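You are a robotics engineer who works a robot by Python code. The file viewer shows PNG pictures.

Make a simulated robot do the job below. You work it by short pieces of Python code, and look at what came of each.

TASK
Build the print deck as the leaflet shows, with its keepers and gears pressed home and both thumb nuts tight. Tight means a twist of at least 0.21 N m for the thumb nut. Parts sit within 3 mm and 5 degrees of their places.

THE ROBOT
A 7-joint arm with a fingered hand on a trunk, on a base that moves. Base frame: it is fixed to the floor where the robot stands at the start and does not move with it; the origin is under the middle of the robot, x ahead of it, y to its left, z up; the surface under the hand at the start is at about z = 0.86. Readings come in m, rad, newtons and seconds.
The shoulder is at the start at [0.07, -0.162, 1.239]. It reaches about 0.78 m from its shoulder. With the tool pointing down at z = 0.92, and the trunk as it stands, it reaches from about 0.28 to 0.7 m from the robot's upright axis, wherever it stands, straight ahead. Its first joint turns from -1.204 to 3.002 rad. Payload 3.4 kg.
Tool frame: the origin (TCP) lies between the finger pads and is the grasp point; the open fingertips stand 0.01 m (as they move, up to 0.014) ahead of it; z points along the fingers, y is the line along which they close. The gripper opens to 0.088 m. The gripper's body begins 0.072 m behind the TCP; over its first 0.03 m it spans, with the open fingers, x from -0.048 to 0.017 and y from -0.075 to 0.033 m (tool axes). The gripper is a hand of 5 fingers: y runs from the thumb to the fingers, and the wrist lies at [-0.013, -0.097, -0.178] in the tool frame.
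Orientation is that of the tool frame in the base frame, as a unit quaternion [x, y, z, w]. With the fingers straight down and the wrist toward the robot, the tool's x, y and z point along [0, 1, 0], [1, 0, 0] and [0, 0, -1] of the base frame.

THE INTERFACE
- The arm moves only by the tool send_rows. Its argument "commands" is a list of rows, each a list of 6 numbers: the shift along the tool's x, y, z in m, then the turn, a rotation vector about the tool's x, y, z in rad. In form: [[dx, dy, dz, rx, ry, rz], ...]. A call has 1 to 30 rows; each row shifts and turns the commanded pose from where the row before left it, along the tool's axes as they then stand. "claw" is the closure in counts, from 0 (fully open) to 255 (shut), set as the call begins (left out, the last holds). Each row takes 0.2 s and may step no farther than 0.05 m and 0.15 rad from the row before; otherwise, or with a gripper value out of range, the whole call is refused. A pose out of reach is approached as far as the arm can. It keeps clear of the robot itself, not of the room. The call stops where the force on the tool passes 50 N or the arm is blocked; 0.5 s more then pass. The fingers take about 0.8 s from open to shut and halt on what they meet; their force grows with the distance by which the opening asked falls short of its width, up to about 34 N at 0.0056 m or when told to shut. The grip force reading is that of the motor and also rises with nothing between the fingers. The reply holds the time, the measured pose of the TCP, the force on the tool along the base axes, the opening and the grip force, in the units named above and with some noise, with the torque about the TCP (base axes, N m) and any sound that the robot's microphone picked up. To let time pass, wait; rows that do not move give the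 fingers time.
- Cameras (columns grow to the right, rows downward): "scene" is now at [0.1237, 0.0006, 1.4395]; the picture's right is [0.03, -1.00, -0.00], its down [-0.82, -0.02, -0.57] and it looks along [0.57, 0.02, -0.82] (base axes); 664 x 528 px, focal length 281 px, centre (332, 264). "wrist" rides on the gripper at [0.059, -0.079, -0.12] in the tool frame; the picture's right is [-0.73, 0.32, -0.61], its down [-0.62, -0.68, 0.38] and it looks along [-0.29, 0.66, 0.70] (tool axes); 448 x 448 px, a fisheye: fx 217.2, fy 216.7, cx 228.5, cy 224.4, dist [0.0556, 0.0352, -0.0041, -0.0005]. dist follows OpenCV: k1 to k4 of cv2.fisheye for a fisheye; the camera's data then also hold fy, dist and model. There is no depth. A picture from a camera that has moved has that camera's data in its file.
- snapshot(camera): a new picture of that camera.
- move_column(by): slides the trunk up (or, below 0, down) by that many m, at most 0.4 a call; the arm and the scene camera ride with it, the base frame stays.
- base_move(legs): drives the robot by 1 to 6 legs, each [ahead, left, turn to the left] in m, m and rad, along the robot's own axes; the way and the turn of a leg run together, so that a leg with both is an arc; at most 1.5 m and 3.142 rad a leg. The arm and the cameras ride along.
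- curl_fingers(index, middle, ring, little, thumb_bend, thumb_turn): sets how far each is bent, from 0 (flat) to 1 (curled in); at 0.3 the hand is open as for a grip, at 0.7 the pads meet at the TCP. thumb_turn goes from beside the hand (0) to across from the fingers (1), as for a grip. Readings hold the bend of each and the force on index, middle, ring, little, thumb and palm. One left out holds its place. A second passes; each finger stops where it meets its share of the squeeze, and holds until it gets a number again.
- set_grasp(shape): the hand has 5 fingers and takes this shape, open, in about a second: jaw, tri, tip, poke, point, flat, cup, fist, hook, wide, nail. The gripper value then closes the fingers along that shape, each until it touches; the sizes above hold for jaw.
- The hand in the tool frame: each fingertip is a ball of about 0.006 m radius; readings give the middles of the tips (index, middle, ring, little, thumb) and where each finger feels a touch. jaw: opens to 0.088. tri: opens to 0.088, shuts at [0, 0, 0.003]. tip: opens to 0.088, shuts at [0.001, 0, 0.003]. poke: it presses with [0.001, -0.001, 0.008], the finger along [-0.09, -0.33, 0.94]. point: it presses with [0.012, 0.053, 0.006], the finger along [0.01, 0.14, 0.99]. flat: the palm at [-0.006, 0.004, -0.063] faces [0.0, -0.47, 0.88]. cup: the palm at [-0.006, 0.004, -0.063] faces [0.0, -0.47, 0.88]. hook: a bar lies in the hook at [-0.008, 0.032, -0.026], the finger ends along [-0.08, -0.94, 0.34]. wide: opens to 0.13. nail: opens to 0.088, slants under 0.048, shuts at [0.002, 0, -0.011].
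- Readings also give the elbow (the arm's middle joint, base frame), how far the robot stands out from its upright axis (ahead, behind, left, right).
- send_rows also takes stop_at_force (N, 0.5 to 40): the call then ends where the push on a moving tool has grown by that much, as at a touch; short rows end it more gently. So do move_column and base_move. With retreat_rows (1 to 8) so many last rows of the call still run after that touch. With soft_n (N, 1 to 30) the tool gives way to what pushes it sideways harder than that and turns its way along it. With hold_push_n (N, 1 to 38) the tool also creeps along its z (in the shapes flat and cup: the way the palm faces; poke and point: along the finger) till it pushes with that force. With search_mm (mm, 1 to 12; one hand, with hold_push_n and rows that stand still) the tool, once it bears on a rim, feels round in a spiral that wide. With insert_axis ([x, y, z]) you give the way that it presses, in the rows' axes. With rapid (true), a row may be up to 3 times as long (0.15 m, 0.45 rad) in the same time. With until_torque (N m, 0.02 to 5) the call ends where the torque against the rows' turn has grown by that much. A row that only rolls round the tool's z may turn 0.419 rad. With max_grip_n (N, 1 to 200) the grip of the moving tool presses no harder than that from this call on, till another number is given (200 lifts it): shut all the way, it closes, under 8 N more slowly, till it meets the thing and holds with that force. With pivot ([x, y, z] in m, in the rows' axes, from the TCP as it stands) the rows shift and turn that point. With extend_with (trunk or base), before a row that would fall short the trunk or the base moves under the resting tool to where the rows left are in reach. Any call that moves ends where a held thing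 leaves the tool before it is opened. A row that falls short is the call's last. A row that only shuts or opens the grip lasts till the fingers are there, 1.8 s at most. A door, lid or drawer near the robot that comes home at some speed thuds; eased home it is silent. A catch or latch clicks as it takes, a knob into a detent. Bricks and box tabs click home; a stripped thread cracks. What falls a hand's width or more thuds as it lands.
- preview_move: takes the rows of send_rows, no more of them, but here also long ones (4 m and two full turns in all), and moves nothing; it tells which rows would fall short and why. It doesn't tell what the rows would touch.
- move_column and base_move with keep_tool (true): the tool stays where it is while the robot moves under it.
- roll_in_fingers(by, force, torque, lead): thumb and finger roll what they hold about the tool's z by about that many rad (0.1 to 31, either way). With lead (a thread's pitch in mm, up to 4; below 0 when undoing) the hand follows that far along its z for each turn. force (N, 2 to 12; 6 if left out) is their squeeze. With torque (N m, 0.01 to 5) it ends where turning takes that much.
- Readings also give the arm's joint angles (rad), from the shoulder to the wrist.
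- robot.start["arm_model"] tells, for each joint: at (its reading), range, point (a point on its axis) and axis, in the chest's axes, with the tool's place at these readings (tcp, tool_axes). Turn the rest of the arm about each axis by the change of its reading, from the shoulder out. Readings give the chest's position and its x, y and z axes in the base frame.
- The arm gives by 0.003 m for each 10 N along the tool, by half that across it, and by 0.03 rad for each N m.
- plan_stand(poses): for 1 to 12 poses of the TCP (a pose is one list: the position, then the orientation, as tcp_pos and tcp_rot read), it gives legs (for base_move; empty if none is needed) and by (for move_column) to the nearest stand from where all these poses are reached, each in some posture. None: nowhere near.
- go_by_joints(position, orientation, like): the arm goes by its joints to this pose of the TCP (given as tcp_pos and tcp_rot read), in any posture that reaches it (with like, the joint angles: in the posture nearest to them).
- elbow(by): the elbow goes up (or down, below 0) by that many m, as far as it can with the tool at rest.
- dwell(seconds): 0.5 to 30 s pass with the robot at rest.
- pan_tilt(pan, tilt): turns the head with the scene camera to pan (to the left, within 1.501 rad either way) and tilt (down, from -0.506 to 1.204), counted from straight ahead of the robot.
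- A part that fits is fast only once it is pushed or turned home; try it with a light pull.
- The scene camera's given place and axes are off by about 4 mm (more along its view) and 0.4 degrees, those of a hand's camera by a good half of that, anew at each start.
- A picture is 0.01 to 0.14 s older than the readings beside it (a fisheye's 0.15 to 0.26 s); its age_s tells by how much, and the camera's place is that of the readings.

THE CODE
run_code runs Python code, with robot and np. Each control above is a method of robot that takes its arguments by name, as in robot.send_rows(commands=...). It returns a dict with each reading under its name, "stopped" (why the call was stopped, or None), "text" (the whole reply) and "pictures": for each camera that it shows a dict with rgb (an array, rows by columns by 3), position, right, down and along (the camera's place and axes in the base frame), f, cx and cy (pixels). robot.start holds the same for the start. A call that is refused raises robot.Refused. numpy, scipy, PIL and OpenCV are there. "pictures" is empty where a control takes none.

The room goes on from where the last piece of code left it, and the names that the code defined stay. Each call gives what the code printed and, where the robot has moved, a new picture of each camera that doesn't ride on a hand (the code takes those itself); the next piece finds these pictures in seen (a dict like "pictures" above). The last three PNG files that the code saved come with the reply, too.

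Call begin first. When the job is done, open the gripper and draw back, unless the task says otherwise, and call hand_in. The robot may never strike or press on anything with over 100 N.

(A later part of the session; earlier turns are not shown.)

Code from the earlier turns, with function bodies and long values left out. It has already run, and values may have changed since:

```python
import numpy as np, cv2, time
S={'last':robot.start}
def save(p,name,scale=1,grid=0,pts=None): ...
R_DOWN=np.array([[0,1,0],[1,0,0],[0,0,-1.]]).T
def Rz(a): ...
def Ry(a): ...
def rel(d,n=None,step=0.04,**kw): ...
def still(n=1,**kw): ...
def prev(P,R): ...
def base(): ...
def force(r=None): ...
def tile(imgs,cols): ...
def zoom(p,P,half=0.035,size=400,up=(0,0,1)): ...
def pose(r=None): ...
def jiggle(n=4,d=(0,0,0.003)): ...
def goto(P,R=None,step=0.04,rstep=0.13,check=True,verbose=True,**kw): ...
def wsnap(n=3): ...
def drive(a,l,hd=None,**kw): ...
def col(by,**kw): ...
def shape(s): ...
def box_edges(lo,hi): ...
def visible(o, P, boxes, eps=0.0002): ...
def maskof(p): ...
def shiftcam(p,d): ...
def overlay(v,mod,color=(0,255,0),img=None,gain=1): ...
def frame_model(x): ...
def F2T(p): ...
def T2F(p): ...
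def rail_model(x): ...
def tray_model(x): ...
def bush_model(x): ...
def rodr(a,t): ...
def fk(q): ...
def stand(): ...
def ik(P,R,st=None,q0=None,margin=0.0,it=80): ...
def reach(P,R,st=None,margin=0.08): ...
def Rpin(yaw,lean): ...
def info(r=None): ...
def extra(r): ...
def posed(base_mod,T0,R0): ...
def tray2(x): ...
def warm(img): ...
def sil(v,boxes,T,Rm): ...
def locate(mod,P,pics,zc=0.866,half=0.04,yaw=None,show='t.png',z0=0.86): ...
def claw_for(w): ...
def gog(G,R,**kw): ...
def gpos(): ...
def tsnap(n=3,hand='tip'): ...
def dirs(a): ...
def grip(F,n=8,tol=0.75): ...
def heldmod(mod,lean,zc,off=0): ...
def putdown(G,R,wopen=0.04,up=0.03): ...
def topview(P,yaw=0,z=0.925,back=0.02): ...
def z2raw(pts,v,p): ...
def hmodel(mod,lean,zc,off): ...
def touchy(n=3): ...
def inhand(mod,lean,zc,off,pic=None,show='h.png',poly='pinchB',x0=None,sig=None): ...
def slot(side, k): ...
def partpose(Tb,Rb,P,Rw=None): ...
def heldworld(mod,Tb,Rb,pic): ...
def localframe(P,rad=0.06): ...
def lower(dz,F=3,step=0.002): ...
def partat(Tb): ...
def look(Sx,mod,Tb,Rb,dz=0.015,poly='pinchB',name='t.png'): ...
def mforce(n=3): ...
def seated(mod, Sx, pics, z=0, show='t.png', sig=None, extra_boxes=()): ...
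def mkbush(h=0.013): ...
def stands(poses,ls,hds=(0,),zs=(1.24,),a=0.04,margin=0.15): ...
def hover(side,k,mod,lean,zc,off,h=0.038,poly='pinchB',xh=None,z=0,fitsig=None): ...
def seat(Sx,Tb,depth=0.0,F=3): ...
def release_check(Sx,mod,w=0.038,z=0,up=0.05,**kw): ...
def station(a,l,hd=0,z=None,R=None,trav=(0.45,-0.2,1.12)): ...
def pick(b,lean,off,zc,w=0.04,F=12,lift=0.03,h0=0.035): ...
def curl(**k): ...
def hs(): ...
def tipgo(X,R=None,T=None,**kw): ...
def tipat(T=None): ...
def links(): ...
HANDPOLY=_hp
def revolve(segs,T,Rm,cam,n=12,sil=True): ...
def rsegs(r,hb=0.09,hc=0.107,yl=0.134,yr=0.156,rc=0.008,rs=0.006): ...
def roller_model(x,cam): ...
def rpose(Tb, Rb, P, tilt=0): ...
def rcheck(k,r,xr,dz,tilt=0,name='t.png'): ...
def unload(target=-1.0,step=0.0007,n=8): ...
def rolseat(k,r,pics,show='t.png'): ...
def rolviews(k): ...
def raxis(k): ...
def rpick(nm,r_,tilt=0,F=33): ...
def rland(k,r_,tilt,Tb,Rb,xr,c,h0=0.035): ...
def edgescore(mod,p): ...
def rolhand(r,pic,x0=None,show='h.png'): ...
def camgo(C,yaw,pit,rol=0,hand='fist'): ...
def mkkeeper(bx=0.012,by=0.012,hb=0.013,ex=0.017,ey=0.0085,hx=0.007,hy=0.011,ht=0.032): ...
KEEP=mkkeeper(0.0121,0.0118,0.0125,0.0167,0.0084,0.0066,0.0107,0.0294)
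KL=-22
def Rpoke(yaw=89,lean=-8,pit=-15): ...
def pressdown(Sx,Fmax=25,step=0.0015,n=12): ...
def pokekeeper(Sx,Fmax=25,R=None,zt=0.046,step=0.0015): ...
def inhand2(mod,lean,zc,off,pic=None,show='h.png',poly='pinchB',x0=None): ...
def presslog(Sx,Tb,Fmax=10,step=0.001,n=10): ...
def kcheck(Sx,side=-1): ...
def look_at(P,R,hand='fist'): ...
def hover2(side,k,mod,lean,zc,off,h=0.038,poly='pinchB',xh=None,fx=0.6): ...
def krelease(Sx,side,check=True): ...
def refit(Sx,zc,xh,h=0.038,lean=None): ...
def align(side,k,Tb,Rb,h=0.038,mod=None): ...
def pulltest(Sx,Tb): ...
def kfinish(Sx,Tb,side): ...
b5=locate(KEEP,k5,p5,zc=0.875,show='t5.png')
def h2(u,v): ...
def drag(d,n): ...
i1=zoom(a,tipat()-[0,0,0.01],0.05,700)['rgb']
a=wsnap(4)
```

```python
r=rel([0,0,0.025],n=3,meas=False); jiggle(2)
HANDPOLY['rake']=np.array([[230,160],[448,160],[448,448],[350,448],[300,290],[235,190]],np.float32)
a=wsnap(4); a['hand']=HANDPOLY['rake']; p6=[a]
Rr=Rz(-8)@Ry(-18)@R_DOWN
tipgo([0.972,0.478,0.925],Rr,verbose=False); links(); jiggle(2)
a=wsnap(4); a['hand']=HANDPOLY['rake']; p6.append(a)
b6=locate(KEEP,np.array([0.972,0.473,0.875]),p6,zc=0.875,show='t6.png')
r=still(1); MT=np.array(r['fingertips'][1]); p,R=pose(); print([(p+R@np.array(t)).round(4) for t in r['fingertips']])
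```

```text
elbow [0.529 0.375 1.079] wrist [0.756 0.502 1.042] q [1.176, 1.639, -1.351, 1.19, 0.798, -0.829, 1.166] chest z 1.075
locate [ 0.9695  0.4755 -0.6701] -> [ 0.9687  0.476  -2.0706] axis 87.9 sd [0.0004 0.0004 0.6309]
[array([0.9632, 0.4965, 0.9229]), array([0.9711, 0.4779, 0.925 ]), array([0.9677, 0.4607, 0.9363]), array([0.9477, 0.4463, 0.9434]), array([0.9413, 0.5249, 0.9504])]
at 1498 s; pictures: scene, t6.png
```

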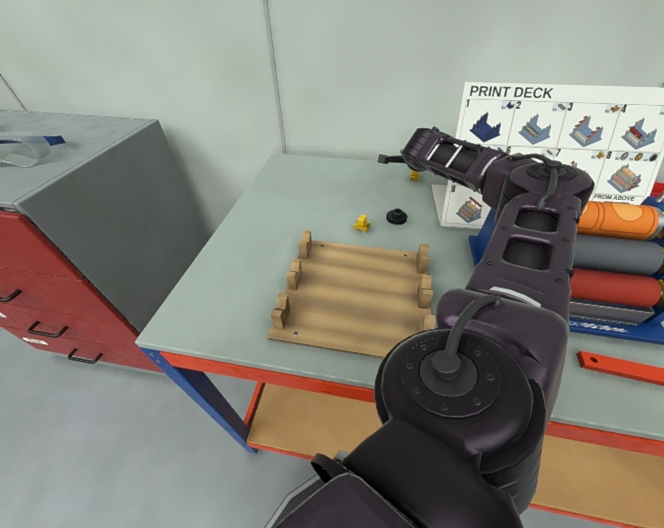

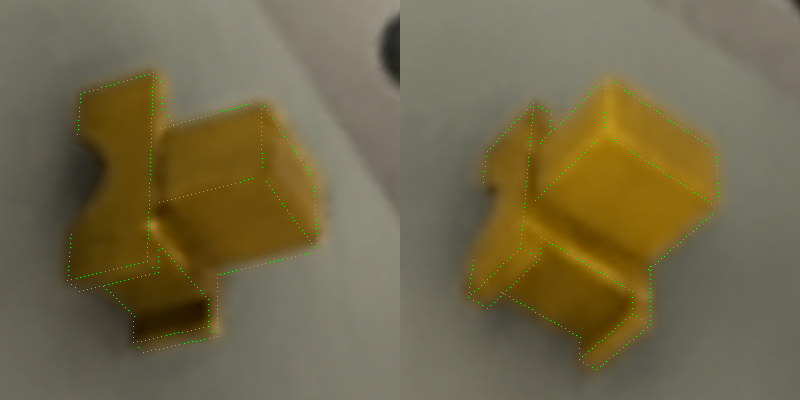

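```python
col(0.08,keep_tool=True); links()
tipgo([b6[0]+0.002,b6[1]-0.001,0.908],Rr,verbose=False); jiggle(2); tipgo([b6[0]+0.002,b6[1]-0.001,0.908],Rr,verbose=False)
r=lower(0.016,1.5); print(info(r)[:100],extra(r)); print(tipat(), mforce().round(1)); links()
drag([-0.02,0.03,0],4); links()
a=wsnap(4); save(zoom(a,tipat()-[0,0,0.01],0.05,800),'t.png')
```

```text
col est [0.9046 0.4975 0.8999] meas-est [0. 0. 0.] F [-0.3  1.  -0.3] T [-0.01 -0.01  0.01] w 0.0306 ff 0.0 stop None [0.1281, 0.5219, 1.1558]
elbow [0.538 0.395 1.141] wrist [0.757 0.502 1.043] q [1.037, 1.552, -1.496, 1.094, 0.7, -0.642, 1.447] chest z 1.156
est [0.9038 0.4934 0.8698] meas-est [0.8 0.2 0. ] F [ 0.3 -0.7  1.5] T [-0.03 -0.09  0.04] w 0.0309  stopped in row 8: the force on the tool changed by as much as was asked; the commanded pose now lies on the row's line, as far along as the tool got
[0.9705 0.4753 0.8959] [ 0.3 -0.2  1.7]
elbow [0.541 0.405 1.129] wrist [0.756 0.5   1.011] q [0.965, 1.504, -1.531, 1.038, 0.62, -0.579, 1.587] chest z 1.156
[0.9655 0.4828 0.8959] F [-0.4 -1.1  1.3] ff [0.2, 1.7, 0.0, 0.1, 0.1, 0.0] [-0.0089, 0.0705, 0.0016]
[0.9605 0.4903 0.8959] F [ 0.4 -0.3  2. ] ff [0.0, 2.1, 0.1, 0.1, 0.1, 0.0] [-0.0113, 0.0708, 0.0014]
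[0.9555 0.4978 0.8959] F [-0.9  0.2  0.3] ff [0.0, 0.7, 0.0, 0.0, 0.0, 0.2] [-0.0111, 0.0719, 0.0014]
[0.9505 0.5053 0.8959] F [0.4 0.3 1.1] ff [0.1, 0.8, 0.0, 0.0, 0.1, 0.1] [-0.0086, 0.0705, 0.0009]
elbow [0.541 0.403 1.132] wrist [0.735 0.531 1.011] q [0.972, 1.517, -1.504, 1.196, 0.539, -0.717, 1.672] chest z 1.156
at 1509 s; pictures: scene, t.png
```

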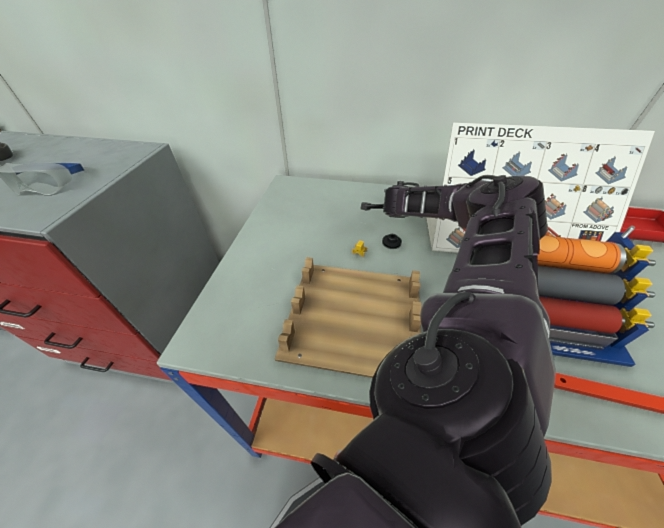

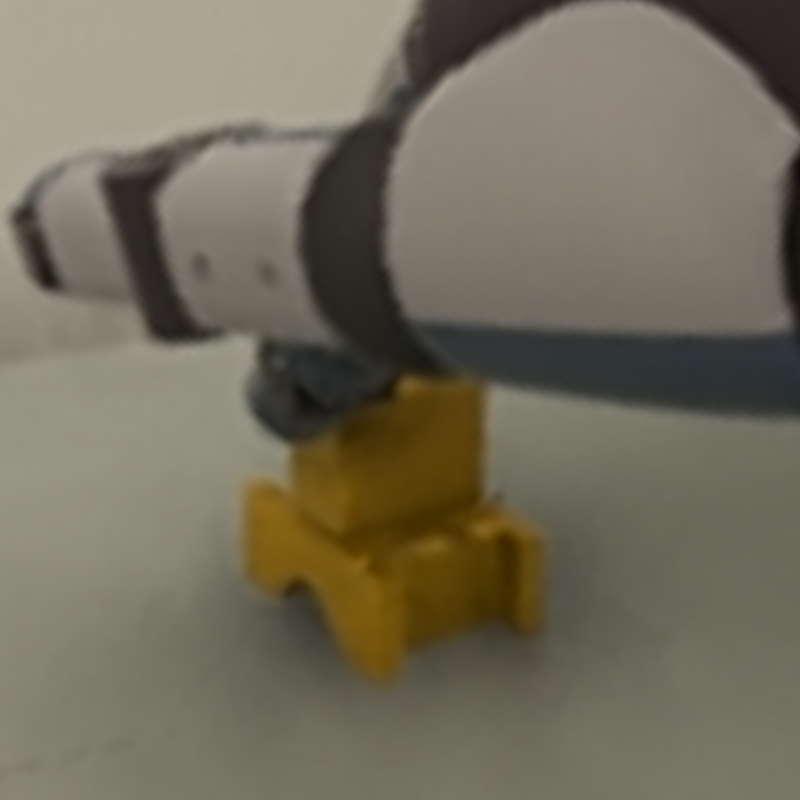

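```python
def drag2(d,n):
    for i in range(n):
        ff=S['last']['finger forces'][1]; dz=-0.0006 if ff<1.6 else (0.0005 if ff>3.2 else 0)
        r=rel(np.array(d)/n+[0,0,dz],n=2,meas=False); f=force(r); print(tipat().round(4),'ff',r['finger forces'][:3],r.get('touch') and r['touch'][1])
        if tipat()[2]<0.892: print('too low'); break
rel([0,0,-0.001],meas=False)
drag2([-0.10,0.115,0],12); links()
a=wsnap(4); save(zoom(a,tipat()-[0,0,0.01],0.05,800),'t.png')
```

```text
[0.9422 0.5149 0.8949] ff [0.0, 2.3, 0.0] [-0.0122, 0.0707, 0.0012]
[0.9339 0.5245 0.8949] ff [0.0, 2.3, 0.1] [-0.0101, 0.0708, 0.0001]
[0.9255 0.534  0.8949] ff [0.4, 1.7, 0.1] [-0.0083, 0.071, 0.0006]
[0.9172 0.5436 0.8949] ff [0.0, 1.7, 0.0] [-0.0072, 0.0723, 0.0005]
[0.9089 0.5532 0.8949] ff [0.1, 1.8, 0.1] [-0.0094, 0.0722, 0.0012]
[0.9005 0.5628 0.8949] ff [0.0, 1.1, 0.0] [-0.0122, 0.0714, 0.0015]
[0.8922 0.5724 0.8943] ff [0.1, 1.9, 0.0] [-0.0096, 0.072, 0.0008]
[0.8839 0.582  0.8943] ff [0.0, 2.1, 0.0] [-0.007, 0.0706, 0.0008]
[0.8755 0.5915 0.8943] ff [0.0, 2.5, 0.0] [-0.0084, 0.0702, 0.0005]
[0.8672 0.6011 0.8943] ff [0.1, 2.3, 0.0] [-0.0114, 0.0708, 0.0006]
[0.8589 0.6107 0.8943] ff [0.1, 2.1, 0.0] [-0.0109, 0.0707, 0.0011]
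[0.8505 0.6203 0.8943] ff [0.0, 1.6, 0.0] [-0.0085, 0.0715, 0.0013]
elbow [0.546 0.426 1.121] wrist [0.635 0.647 1.01 ] q [0.984, 1.433, -1.421, 1.648, 0.405, -1.237, 1.864] chest z 1.156
at 1522 s; pictures: scene, t.png
```

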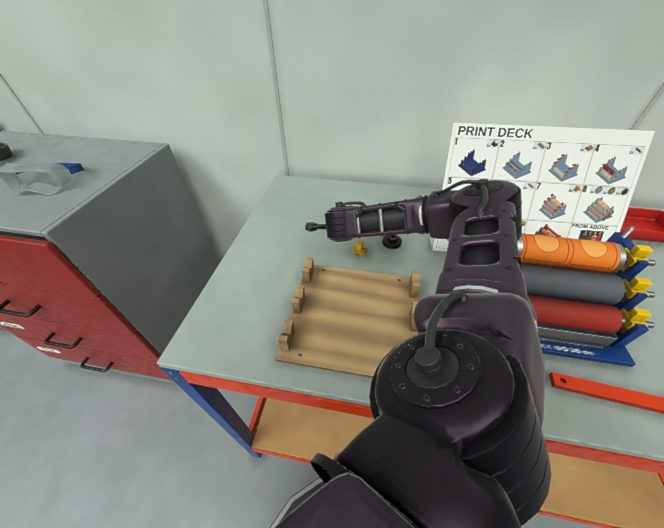

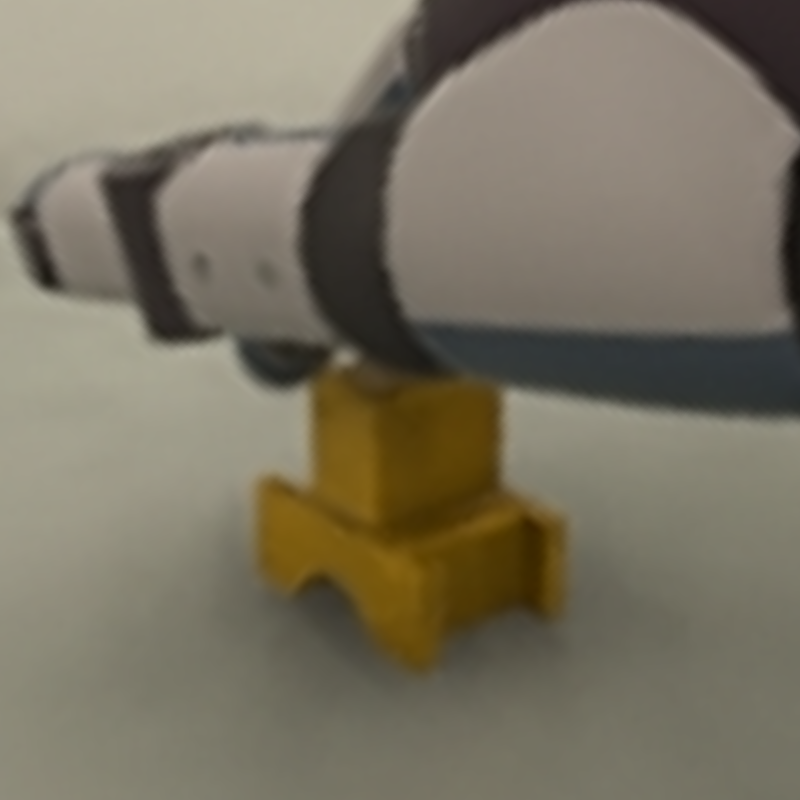

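```python
drag2([-0.03,0.025,0],4)
r=rel([0,0,0.03],n=3,meas=False); jiggle(2); a=wsnap(4); a['hand']=HANDPOLY['rake']; p6=[a]
rel([0,0,0.06]); drive(0.06,0.535,base()[2]); 
goto([0.78,0.62,1.0],Rpin(60,-10),verbose=False); shape('tip'); still(3,claw=claw_for(0.04)); links()
p6.append(look_at([0.82,0.61,0.95],Rpin(80,-20),'tip')); links()
b6=locate(KEEP,np.array([0.82,0.645,0.875]),p6,zc=0.875,show='t6.png')
print(stand())
for b in (b5,b6):
    for yaw in (b[2],b[2]+180):
        if -100<yaw<150:
            print(round(yaw)); stands([(np.array([b[0],b[1],0.885]),Rpin(yaw,KL)),(np.array([b[0],b[1],0.97]),Rpin(yaw,KL))],[0.3,0.4,0.535,0.6,0.7,0.8],hds=(61.5,),zs=(1.16,1.23),a=0.06)
print('slots'); stands([(slot(1,k)+[0,0,h],Rpin(89,KL)) for k in (2,3) for h in (0.04,0.1)],[0.1,0.2,0.3,0.4,0.535],hds=(61.5,),zs=(1.23,),a=0.06)
```

```text
[0.843  0.6265 0.8943] ff [0.0, 2.2, 0.0] [-0.0093, 0.0711, 0.0008]
[0.8355 0.6328 0.8943] ff [0.1, 1.5, 0.1] [-0.0062, 0.0711, 0.0006]
[0.828  0.639  0.8937] ff [0.0, 2.5, 0.0] [-0.011, 0.0719, 0.0014]
[0.8205 0.6453 0.8937] ff [0.0, 2.7, 0.0] [-0.0073, 0.0717, -0.0002]
drive None a,l,hd 0.0597 0.5358 56.21 est [0.7435 0.6641 0.9563] meas-est [0. 0. 0.] F [ 0.  -0.5 -0.5] T [-0.    0.02  0.01] w 0.0309 ff 0.0 stop None
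elbow [0.513 0.377 1.182] wrist [0.713 0.547 1.183] q [1.452, 1.639, -1.45, 1.379, 1.58, -0.911, -0.295] chest z 1.179
elbow [0.524 0.404 1.163] wrist [0.755 0.525 1.126] q [1.367, 1.545, -1.541, 1.07, 2.012, -0.761, -1.103] chest z 1.169
locate [0.8171 0.6446 9.9178] -> [ 0.8184  0.6438 11.6699] axis -78.3 sd [0.0003 0.0003 0.7463]
[ 0.0624  0.5348 61.5572  1.1694]
-17
z 1.16 hd 61.5 0.30:51 0.40:60 0.54:38 0.60:0 0.70:0 0.80:0
z 1.23 hd 61.5 0.30:29 0.40:31 0.54:1 0.60:2 0.70:0 0.80:0
-78
z 1.16 hd 61.5 0.30:162 0.40:140 0.54:124 0.60:88 0.70:68 0.80:56
z 1.23 hd 61.5 0.30:162 0.40:126 0.54:100 0.60:85 0.70:64 0.80:60
102
z 1.16 hd 61.5 0.30:48 0.40:6 0.54:0 0.60:0 0.70:4 0.80:28
z 1.23 hd 61.5 0.30:50 0.40:19 0.54:3 0.60:4 0.70:16 0.80:40
slots
z 1.23 hd 61.5 0.10:0 0.20:0 0.30:0 0.40:0 0.54:0
at 1539 s; pictures: scene, t6.png
```

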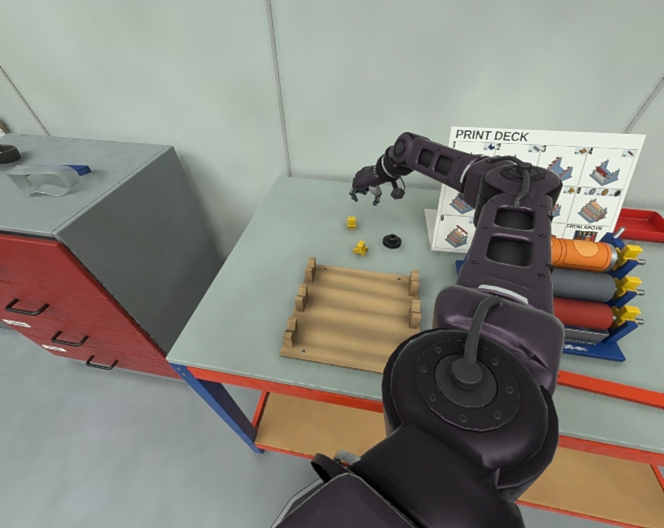

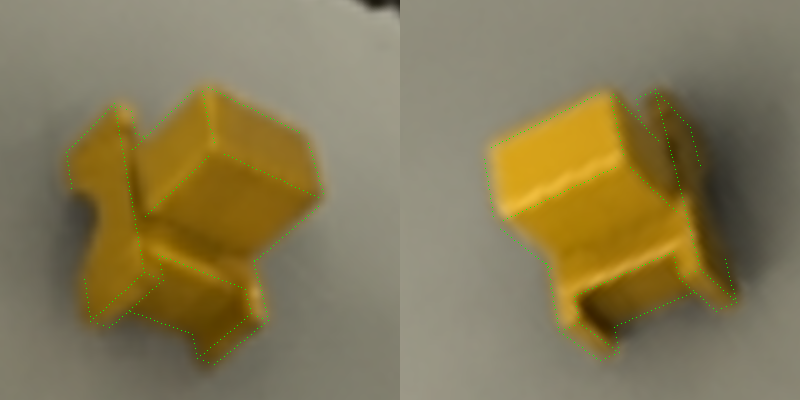

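```python
b6[2]=b6[2]%180
zc=pick(b6,KL,0.0,0.0235,w=0.04,F=9,h0=0.03); print(zc); links()
goto([0.74,0.60,1.02],Rpin(89,KL),verbose=False)
col(1.25-stand()[3]); links()
Tb,Rb,xh=inhand2(KEEP,KL,zc,0.0)
print(prev([0.585,0.347,1.08],Rpin(89,KL)))
```

```text
est [0.8173 0.6449 0.8862] meas-est [1.2 0.7 0.1] F [-0.8  0.1 -0.4] T [-0.04  0.02  0.02] w 0.0185 ff 9.3 stop None
   tips [[-0.0004, 0.0145, 0.003], [-0.0067, -0.0023, -0.0491], [0.001, -0.0145, 0.0015]]
   ff [8.3, 0.0, 0.1, 0.0, 8.4, 0.0] touch [[0.0008, 0.0114, 0.0032], None, None, None, [0.001, -0.01, 0.0023]] mean force: [-0.08, -0.09, -0.2]

est [0.8174 0.6449 0.9161] meas-est [ 0.7  0.1 -1.2] F [-0.4  0.1 -0.1] T [-0.02  0.01  0.  ] w 0.0185 ff 9.8 stop None
   tips [[-0.0004, 0.0145, 0.003], [-0.0067, -0.0023, -0.0491], [0.001, -0.0145, 0.0015]]
   ff [8.4, 0.0, 0.1, 0.0, 8.3, 0.1] touch [[0.0009, 0.0118, 0.0031], None, None, None, [0.0009, -0.0114, 0.0018]] mean force: [-0.14, -0.2, -0.17]
0.023439132054247414
elbow [0.538 0.451 1.137] wrist [0.78 0.54 1.09] q [1.251, 1.375, -1.477, 0.777, 2.349, -0.946, -1.721] chest z 1.162
col est [0.7395 0.5994 1.1118] meas-est [0. 0. 0.] F [-0.  -1.  -0.2] T [-0.04  0.02 -0.01] w 0.0177 ff 8.9 stop None [0.1115, 0.5254, 1.2531]
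elbow [0.484 0.332 1.267] wrist [0.681 0.505 1.284] q [1.417, 1.813, -1.361, 1.562, 1.826, -0.925, -0.929] chest z 1.253
inhand2 d(mm) [0.99 0.14 1.13] rot(deg) [ 2.   0.2 -1.1] touch y -0.08 score 1149.16
would fall short: row 1 (row 1: joint 2, 6 at its end (1 is at the shoulder); short by 0.021 m and 0.0 rad; another posture of the arm reaches the last pose; with extend_with the robot looks for a place from which the rows are in reach)
fingertips at the last pose, as now bent (base frame): [[0.618, 0.304, 1.078], [0.603, 0.29, 1.128], [0.613, 0.287, 1.139], [0.621, 0.286, 1.147], [0.613, 0.276, 1.078]]
at 1554 s; pictures: scene, h.png
```

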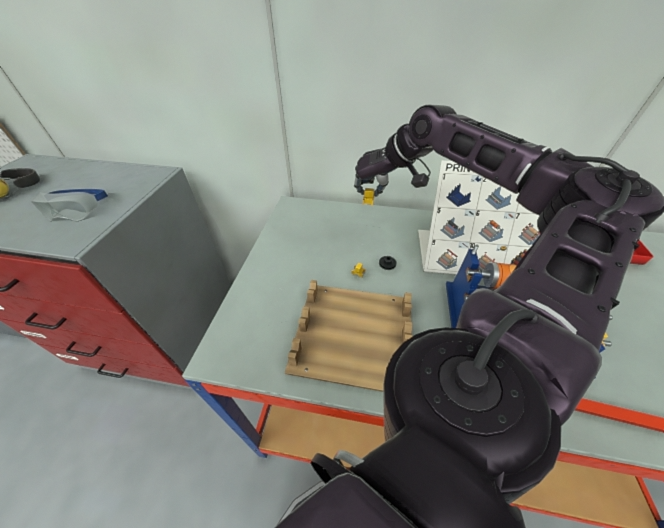

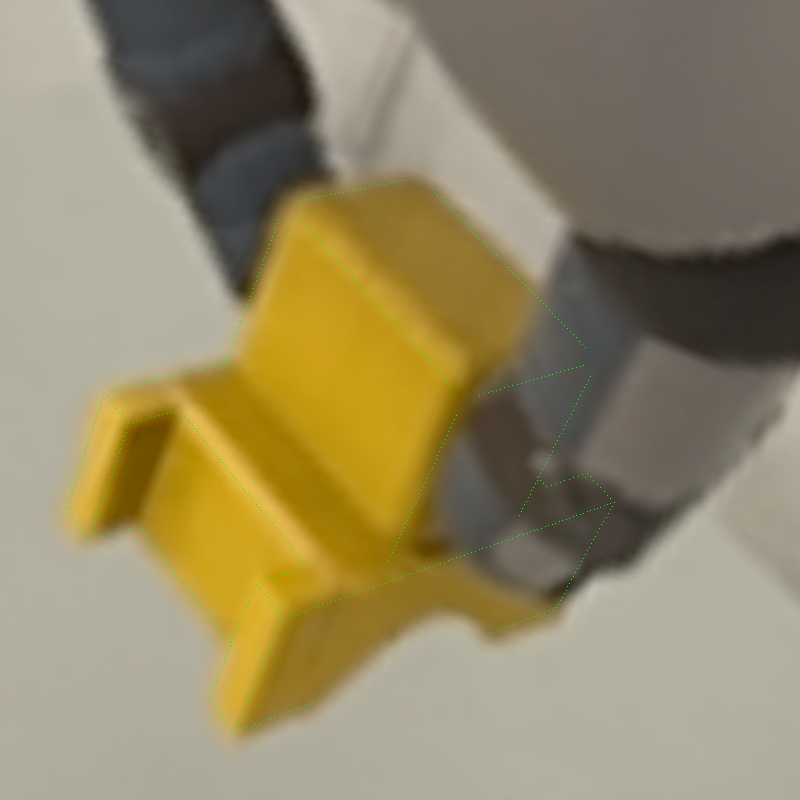

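```python
goto([0.58,0.60,1.11],verbose=False)
drive(0.055,0.28,base()[2]); links()
Sx,Tb,Rb,xh=hover2(1,2,KEEP,KL,zc,0.0,xh=xh); 
Tb,Rb,xh=refit(Sx,zc,xh); Sx=align(1,2,Tb,Rb); links()
```

```text
drive None a,l,hd 0.0562 0.2809 56.61 est [0.5758 0.3455 1.1108] meas-est [0. 0. 0.] F [-0.2  0.3 -0.5] T [-0.02 -0.   -0.03] w 0.0178 ff 9.2 stop None
elbow [0.411 0.012 1.289] wrist [0.519 0.251 1.282] q [1.356, 2.138, -1.339, 2.304, 1.539, -0.806, -0.375] chest z 1.252
inhand d(mm) [1.48 0.31 1.06] rot(deg) [-0.2 -0.2 -1.1] touch y 0.1 sd [ 0.3  0.2  0.4 14.  14.8 12.6]
frame shift [0.52 0.75 0.47] [0.3  0.31 0.69]
correction [-0.15  0.2   0.2 ]
inhand2 d(mm) [1.37 0.19 1.18] rot(deg) [-0.1 -0.3 -1. ] touch y -0.05 score 1210.45
correction [ 0.    0.17 -0.19]
frame shift [0.83 0.66 0.46] [0.33 0.34 0.72]
correction [0.25 0.16 0.13]
elbow [0.435 0.029 1.277] wrist [0.532 0.252 1.178] q [1.318, 2.044, -1.728, 2.222, 1.194, -0.48, -0.258] chest z 1.252
at 1568 s; pictures: scene, t.png
```

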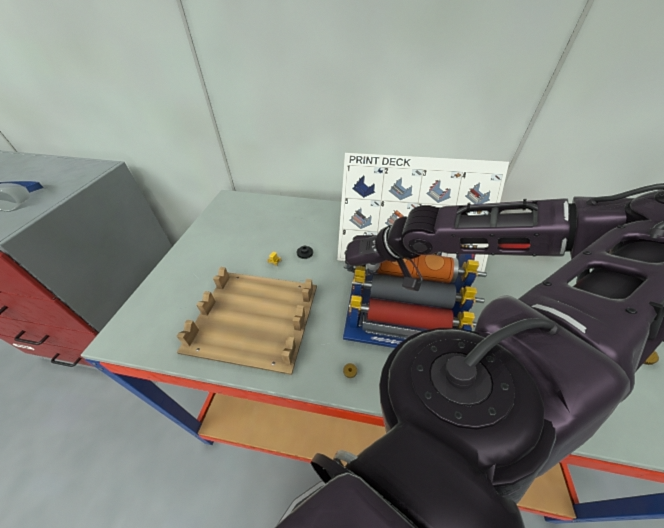

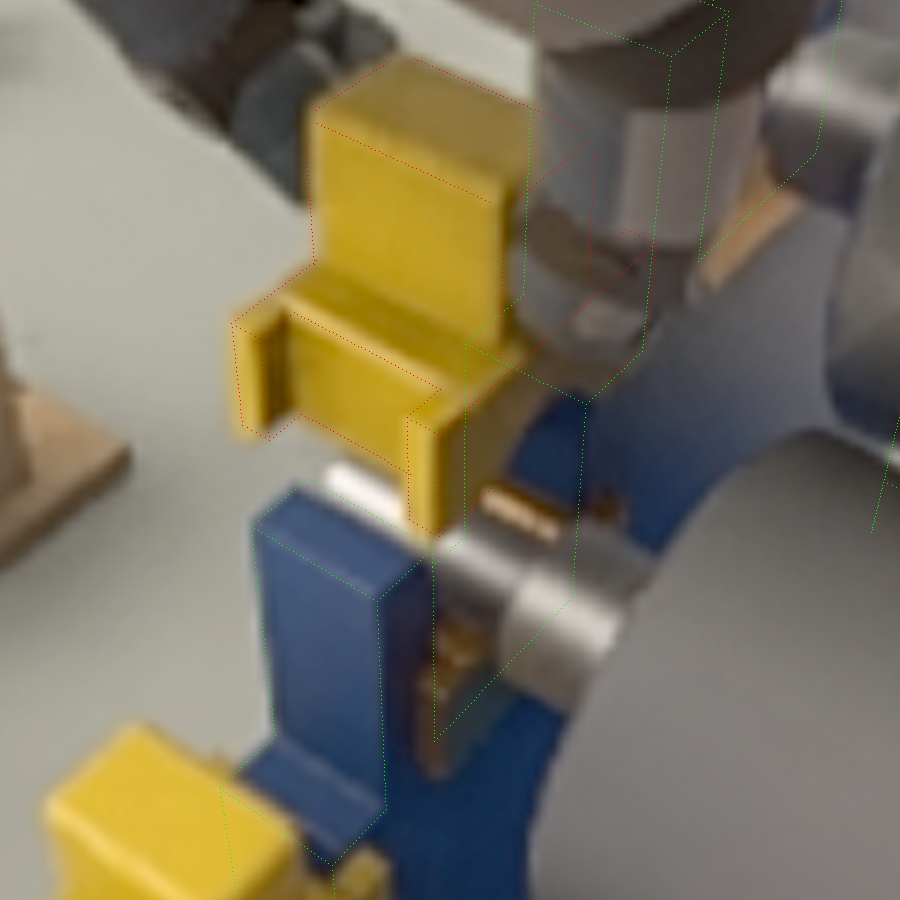

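```python
e=seat(Sx,Tb,depth=0.015,F=3); hd_=S['last'].get('heard'); print(hd_)
if hd_=='snap' and e[2]<0.0195: x=kfinish(Sx,Tb,1)
else: a=look(Sx,KEEP,Tb,Rb,dz=0.025)
```

```text
est [0.5866 0.3474 0.9847] meas-est [0.4 0.5 0. ] F [2.3 1.2 2.3] T [ 0.02 -0.02  0.02] w 0.018 ff 8.5 stop stopped in row 13: the force on the tool changed by as much as was asked; the commanded pose now lies on the row's line, as far along as the tool got
   tips [[-0.0004, 0.0145, 0.003], [-0.0067, -0.0023, -0.0491], [-0.0005, -0.0154, 0.0023]]
   ff [8.9, 0.0, 0.1, 0.0, 7.3, 0.0] touch [[-0.0003, 0.0103, 0.0033], None, None, None, [-0.0001, -0.011, 0.0024]] heard: snap | stopped in row 13: the force on the tool chang
part - seat [-0.  -0.1 16.6]
snap
meas z 16.6 F [1.3 0.1 2.8] None None
meas z 16.2 F [ 0.7 -0.2  4.6] None None
meas z 15.4 F [ 0.3 -0.8  7.6] None None
unloaded [0.1 0.4 1.8]
pull: meas z 16.2 [ 0.6  0.8 -0.6] None
pull: meas z 18.1 [ 0.5  0.6 -1.9] None
pull: meas z 17.9 [-0.2  1.  -4.2] None
[-0.5  0.4  2.8]
fast True
est [0.5872 0.3482 0.9841] meas-est [ 0.4  0.5 -1.2] F [-1.   0.6 -0.5] T [ 0.01  0.   -0.02] w 0.0257 ff 0.0 stop None
   tips [[0.0004, 0.0191, 0.0026], [-0.0066, -0.0034, -0.0396], [0.0003, -0.0209, 0.0022]]
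   ff [0.0, 0.0, 0.0, 0.0, 0.0, 0.0] touch None mean force: [0.06, 0.07, 0.91]
None [-0.5 -0.4 -0.5]
touch [ 0.   0.  54.2] [[0.0041, 0.0044, 0.0083], None, None, None, None] None
  meas tip z 54.3 F [-0.6  0.7  5.2] [5.2, 0.0, 0.0, 0.1, 0.1, 0.1] [0.0017, 0.0013, 0.0029] None None
  meas tip z 54.1 F [-0.4  0.3 11.6] [11.8, 0.0, 0.0, 0.0, 0.0, 0.0] [0.0017, 0.0013, 0.0029] None None
  meas tip z 53.8 F [ 1.3 -0.  19.9] [19.9, 0.0, 0.0, 0.0, 0.0, 0.0] [0.0017, 0.0013, 0.0029] None None
  meas tip z 53.8 F [ 0.5 -0.3 25.9] [25.6, 0.1, 0.0, 0.0, 0.0, 0.0] [0.0017, 0.0013, 0.0029] None None
None
 frame shift [0.3 0.  0.1]
 frame shift [0.5 0.2 0.5]
seated d(mm) [-0.7 -0.4 -0.6] rot [-0.9  0.6  0.1]
at 1606 s; pictures: scene, t.png
```

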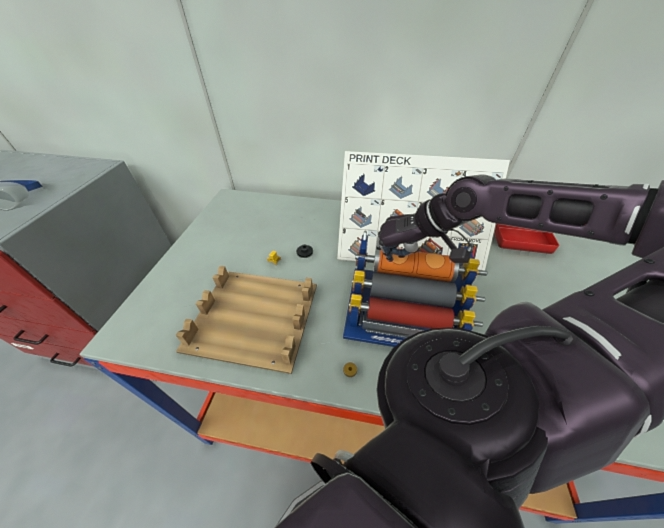

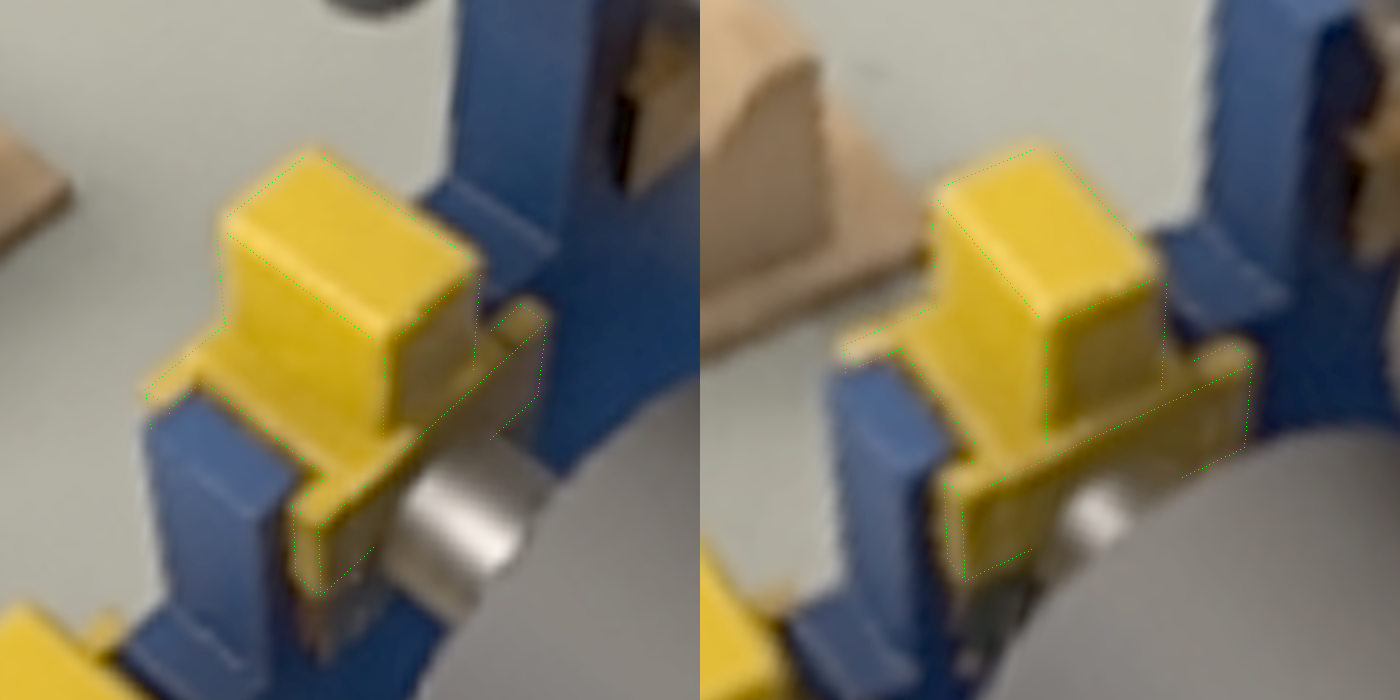

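```python
p,R=pose(); goto([p[0],p[1],1.12],verbose=False); goto([0.58,0.30,1.12],Rpin(45,0),verbose=False); shape('tip'); still(2,claw=claw_for(0.04))
drive(0.055,0.70,base()[2]); links()
p5=[look_at([0.73,0.62,0.96],Rpin(20,-10),'tip')]; links()
p5.append(look_at([0.735,0.59,0.95],Rpin(-17,KL),'tip')); links()
b5=locate(KEEP,np.array([0.716,0.607,0.875]),p5,zc=0.875,show='t5.png')
```

```text
drive None a,l,hd 0.0601 0.6995 56.26 est [0.5817 0.72   1.1197] meas-est [0. 0. 0.] F [-0.3 -0.5  0.2] T [ 0.   -0.01  0.02] w 0.0399 ff 0.0 stop None
elbow [0.374 0.443 1.387] wrist [0.521 0.642 1.299] q [0.855, 2.36, -1.126, 2.278, 1.602, -0.578, 0.454] chest z 1.246
elbow [0.464 0.478 1.299] wrist [0.631 0.602 1.139] q [0.951, 1.937, -1.653, 1.705, 0.836, -0.504, 1.087] chest z 1.252
elbow [0.499 0.519 1.265] wrist [0.657 0.671 1.121] q [0.956, 1.733, -1.562, 1.587, 0.86, -1.199, 1.464] chest z 1.252
locate [ 0.7157  0.607  72.7807] -> [ 0.7156  0.6078 72.4334] axis -17.6 sd [0.0003 0.0003 0.3499]
at 1622 s; pictures: scene, t5.png
```

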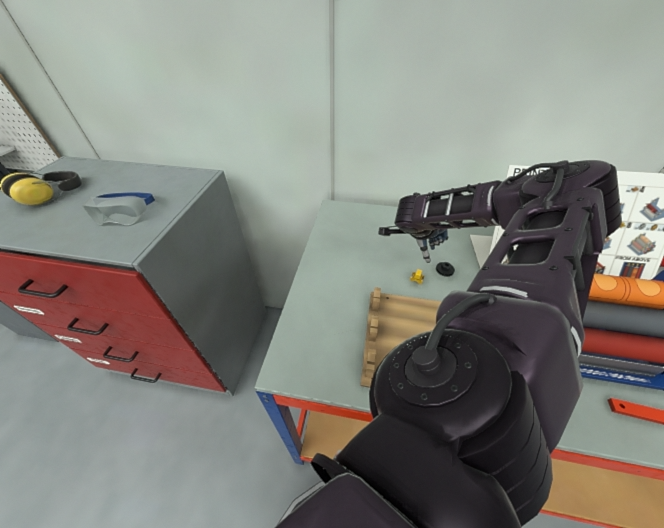

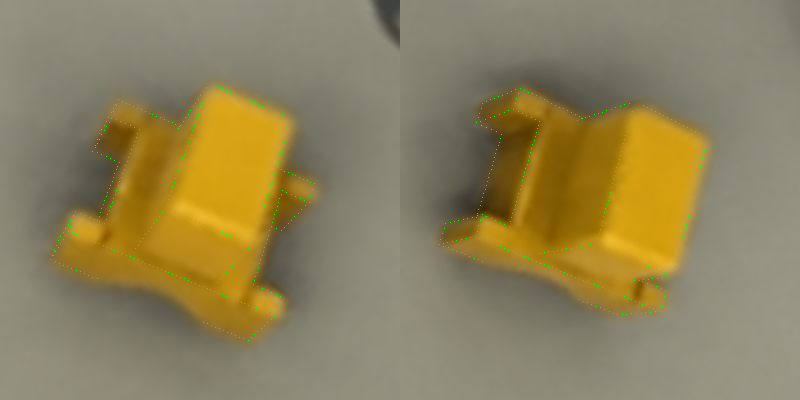

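```python
zc=pick(b5,KL,0.0,0.0235,w=0.04,F=9,h0=0.03); print(zc); links()
goto([0.70,0.62,1.0],Rpin(30,KL),verbose=False)
goto([0.60,0.76,1.11],Rpin(89,KL),verbose=False); links()
Tb,Rb,xh=inhand2(KEEP,KL,zc,0.0)
drive(0.055,0.28,base()[2]); links()
Sx,Tb,Rb,xh=hover2(1,3,KEEP,KL,zc,0.0,xh=xh); 
Tb,Rb,xh=refit(Sx,zc,xh); Sx=align(1,3,Tb,Rb); links()
```

```text
est [0.7172 0.6084 0.8863] meas-est [ 0.2 -0.4  0.9] F [-1.3 -0.1 -0.3] T [ 0.02  0.02 -0.02] w 0.0169 ff 9.4 stop None
   tips [[-0.0001, 0.0122, 0.0028], [-0.007, -0.0022, -0.0459], [0.0005, -0.0175, 0.0021]]
   ff [8.0, 0.0, 0.0, 0.1, 8.2, 0.0] touch [[-0.0008, 0.0092, 0.0035], None, None, None, [0.0001, -0.0125, 0.0021]] mean force: [0.02, 0.07, -0.06]

est [0.7171 0.6083 0.9164] meas-est [-0.3 -0.8  1.2] F [-0.2 -0.   0. ] T [-0.01 -0.   -0.01] w 0.0161 ff 9.3 stop None
   tips [[-0.0001, 0.0122, 0.0028], [-0.0072, -0.0024, -0.0495], [0.0005, -0.0175, 0.0021]]
   ff [8.1, 0.1, 0.1, 0.0, 8.1, 0.1] touch [[-0.0003, 0.0099, 0.003], None, None, None, [-0.0003, -0.0133, 0.0019]] mean force: [-0.1, 0.19, -0.2]
0.023533178399210652
elbow [0.508 0.534 1.252] wrist [0.641 0.691 1.088] q [0.901, 1.66, -1.587, 1.606, 0.831, -1.204, 1.593] chest z 1.252
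elbow [0.406 0.548 1.475] wrist [0.542 0.662 1.281] q [0.225, 2.456, -1.026, 2.215, 0.93, 0.182, 0.459] chest z 1.253
inhand2 d(mm) [ 1.22 -1.97  0.84] rot(deg) [-1.6  5.2  0.9] touch y -2.15 score 1123.52
drive None a,l,hd 0.0535 0.2731 56.44 est [0.593  0.3374 1.1105] meas-est [0. 0. 0.] F [ 0.8  0.4 -0.1] T [-0.01 -0.   -0.01] w 0.0161 ff 8.9 stop None
elbow [0.4   0.127 1.476] wrist [0.535 0.241 1.281] q [0.222, 2.457, -1.026, 2.215, 0.929, 0.183, 0.463] chest z 1.254
inhand d(mm) [ 2.5  -2.14  0.37] rot(deg) [-1.7  5.8  2.4] touch y -2.08 sd [ 0.4  0.2  0.4 14.7 13.2 14.6]
frame shift [ 0.22  0.2  -0.19] [0.43 0.33 0.57]
correction [-1.78  0.89  0.22]
inhand2 d(mm) [-0.01 -1.81  0.72] rot(deg) [-0.1 -0.5 -0.1] touch y -1.98 score 1180.43
correction [ 2.55 -0.54 -0.07]
frame shift [ 1.1  -0.28  0.05] [0.38 0.35 0.73]
correction [ 0.76 -0.54 -0.  ]
elbow [0.459 0.125 1.409] wrist [0.578 0.253 1.212] q [0.154, 2.176, -0.986, 2.026, 0.942, 0.105, 0.344] chest z 1.252
at 1649 s; pictures: scene, h.png, t.png
```

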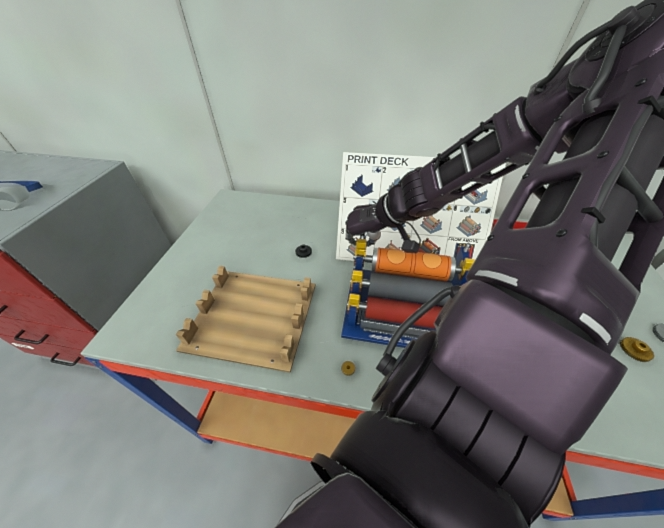

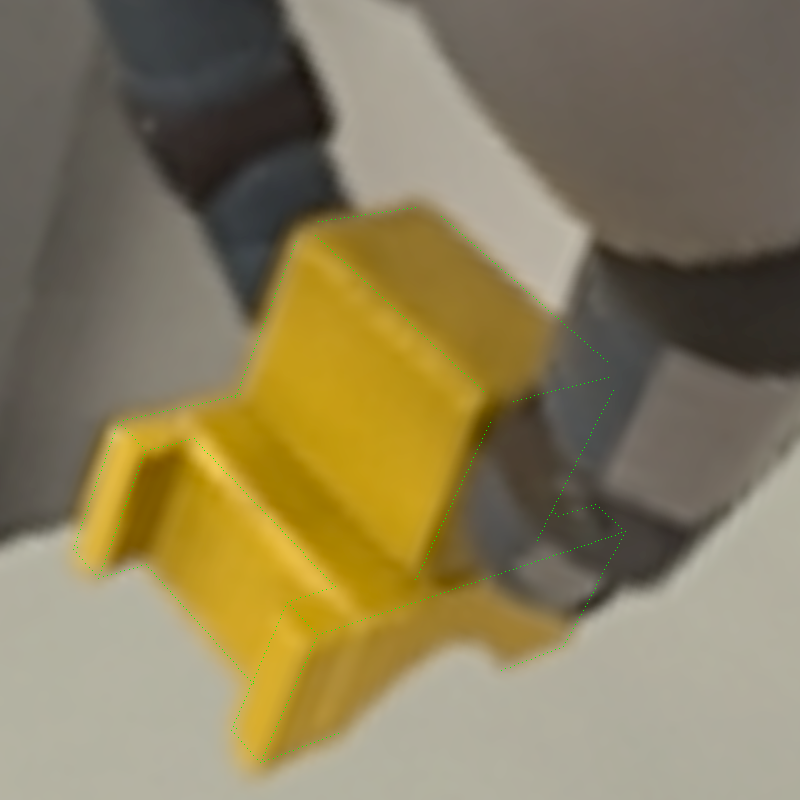

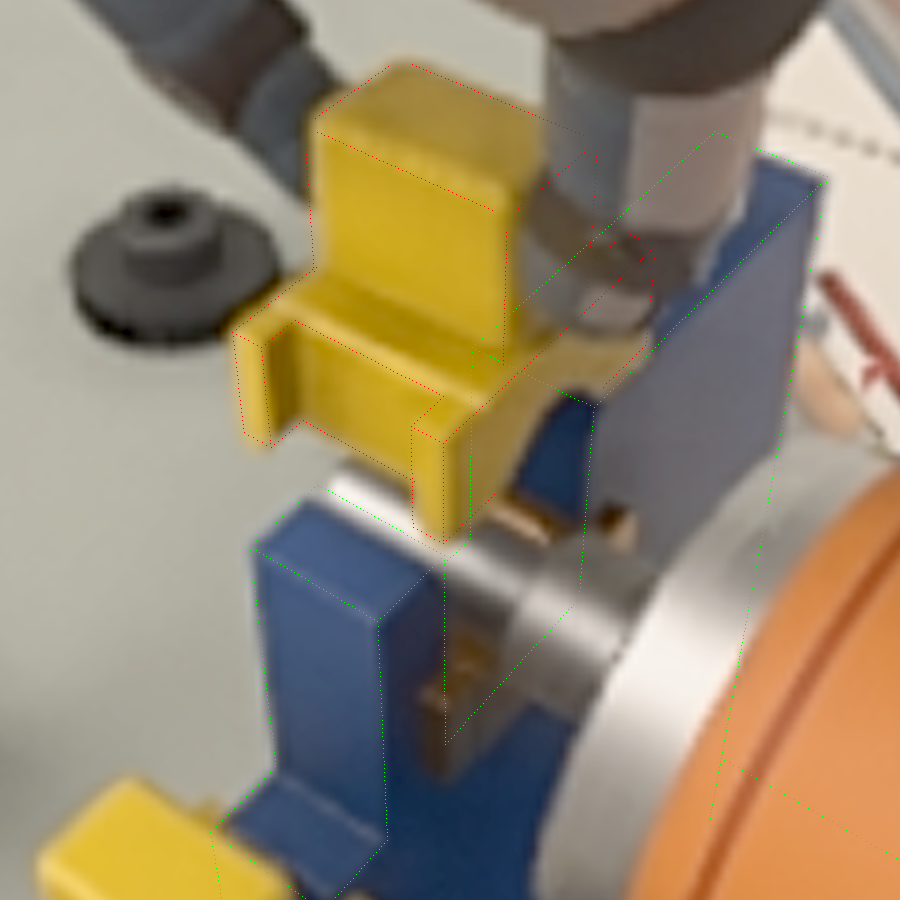

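```python
def krelease(Sx,side,check=True):
    r=still(3,claw=claw_for(0.031)); print(info(r),extra(r))
    r=rel([0,0,0.052],n=6); print(r.get('heard'),force(r).round(1))
e=seat(Sx,Tb,depth=0.015,F=3); hd_=S['last'].get('heard'); print(hd_)
if hd_=='snap' and e[2]<0.0195: x=kfinish(Sx,Tb,1)
else: a=look(Sx,KEEP,Tb,Rb,dz=0.025)
```

```text
est [0.6343 0.348  1.0214] meas-est [-1.4  2.2  0. ] F [ 1.  -0.1  1.3] T [ 0.   -0.01 -0.01] w 0.0175 ff 9.5 stop stopped in row 13: the force on the tool changed by as much as was asked; the commanded pose now lies on the row's line, as far along as the tool got
   tips [[0.0003, 0.013, 0.0023], [-0.0072, -0.0024, -0.0495], [0.0004, -0.0166, 0.0017]]
   ff [8.4, 0.0, 0.0, 0.0, 8.3, 0.1] touch [[-0.0009, 0.0094, 0.003], None, None, None, [-0.0002, -0.0131, 0.002]] heard: snap | stopped in row 13: the force on the tool chang
part - seat [ 0.   0.1 17.5]
snap
meas z 17.3 F [-0.3  0.   3.2] None None
meas z 17.0 F [1.1 0.8 5.7] None None
meas z 16.1 F [ 0.2 -0.3  7.4] None None
unloaded [-0.2  0.1  2.5]
pull: meas z 17.7 [0.  0.9 0.3] None
pull: meas z 17.6 [-0.7  1.9  0.8] None
pull: meas z 17.8 [-1.6  2.3 -1.5] None
pull: meas z 18.1 [-1.1  2.4 -3.5] None
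[-0.9  1.7  1.9]
fast True
est [0.6342 0.3481 1.0211] meas-est [ 0.  -0.5 -2. ] F [0.5 0.3 0.5] T [-0.01 -0.02 -0.01] w 0.0306 ff 0.2 stop None
   tips [[0.0, 0.0231, 0.0035], [-0.0072, -0.0036, -0.0408], [0.0008, -0.0223, 0.0027]]
   ff [0.0, 0.1, 0.1, 0.0, 1.3, 0.1] touch [None, None, None, None, [-0.0003, -0.0313, -0.0023]] mean force: [-0.07, 1.26, 1.07]
None [ 0.3  0.2 -0.3]
touch [ 0.   0.  55.6] [[0.0041, 0.0053, 0.0096], None, None, None, None] None
  meas tip z 55.7 F [1.1 0.7 6.4] [6.6, 0.0, 0.1, 0.0, 0.0, 0.0] [0.0018, 0.0003, 0.0026] None None
  meas tip z 55.3 F [ 1.7  1.2 10.6] [10.7, 0.1, 0.0, 0.1, 0.0, 0.0] [0.0018, 0.0003, 0.0026] None None
  meas tip z 53.9 F [ 1.7  0.9 17. ] [16.8, 0.0, 0.0, 0.0, 0.1, 0.0] [0.0018, 0.0003, 0.0026] None None
  meas tip z 53.7 F [ 2.2  0.4 23.2] [23.2, 0.0, 0.0, 0.1, 0.1, 0.0] [0.0018, 0.0003, 0.0026] None None
None
 frame shift [0.8 0.7 0.9]
 frame shift [0.1 0.4 0.1]
seated d(mm) [-0.5  0.1 -0.1] rot [-1.1 -0.6  0.1]
at 1688 s; pictures: scene, t.png
```

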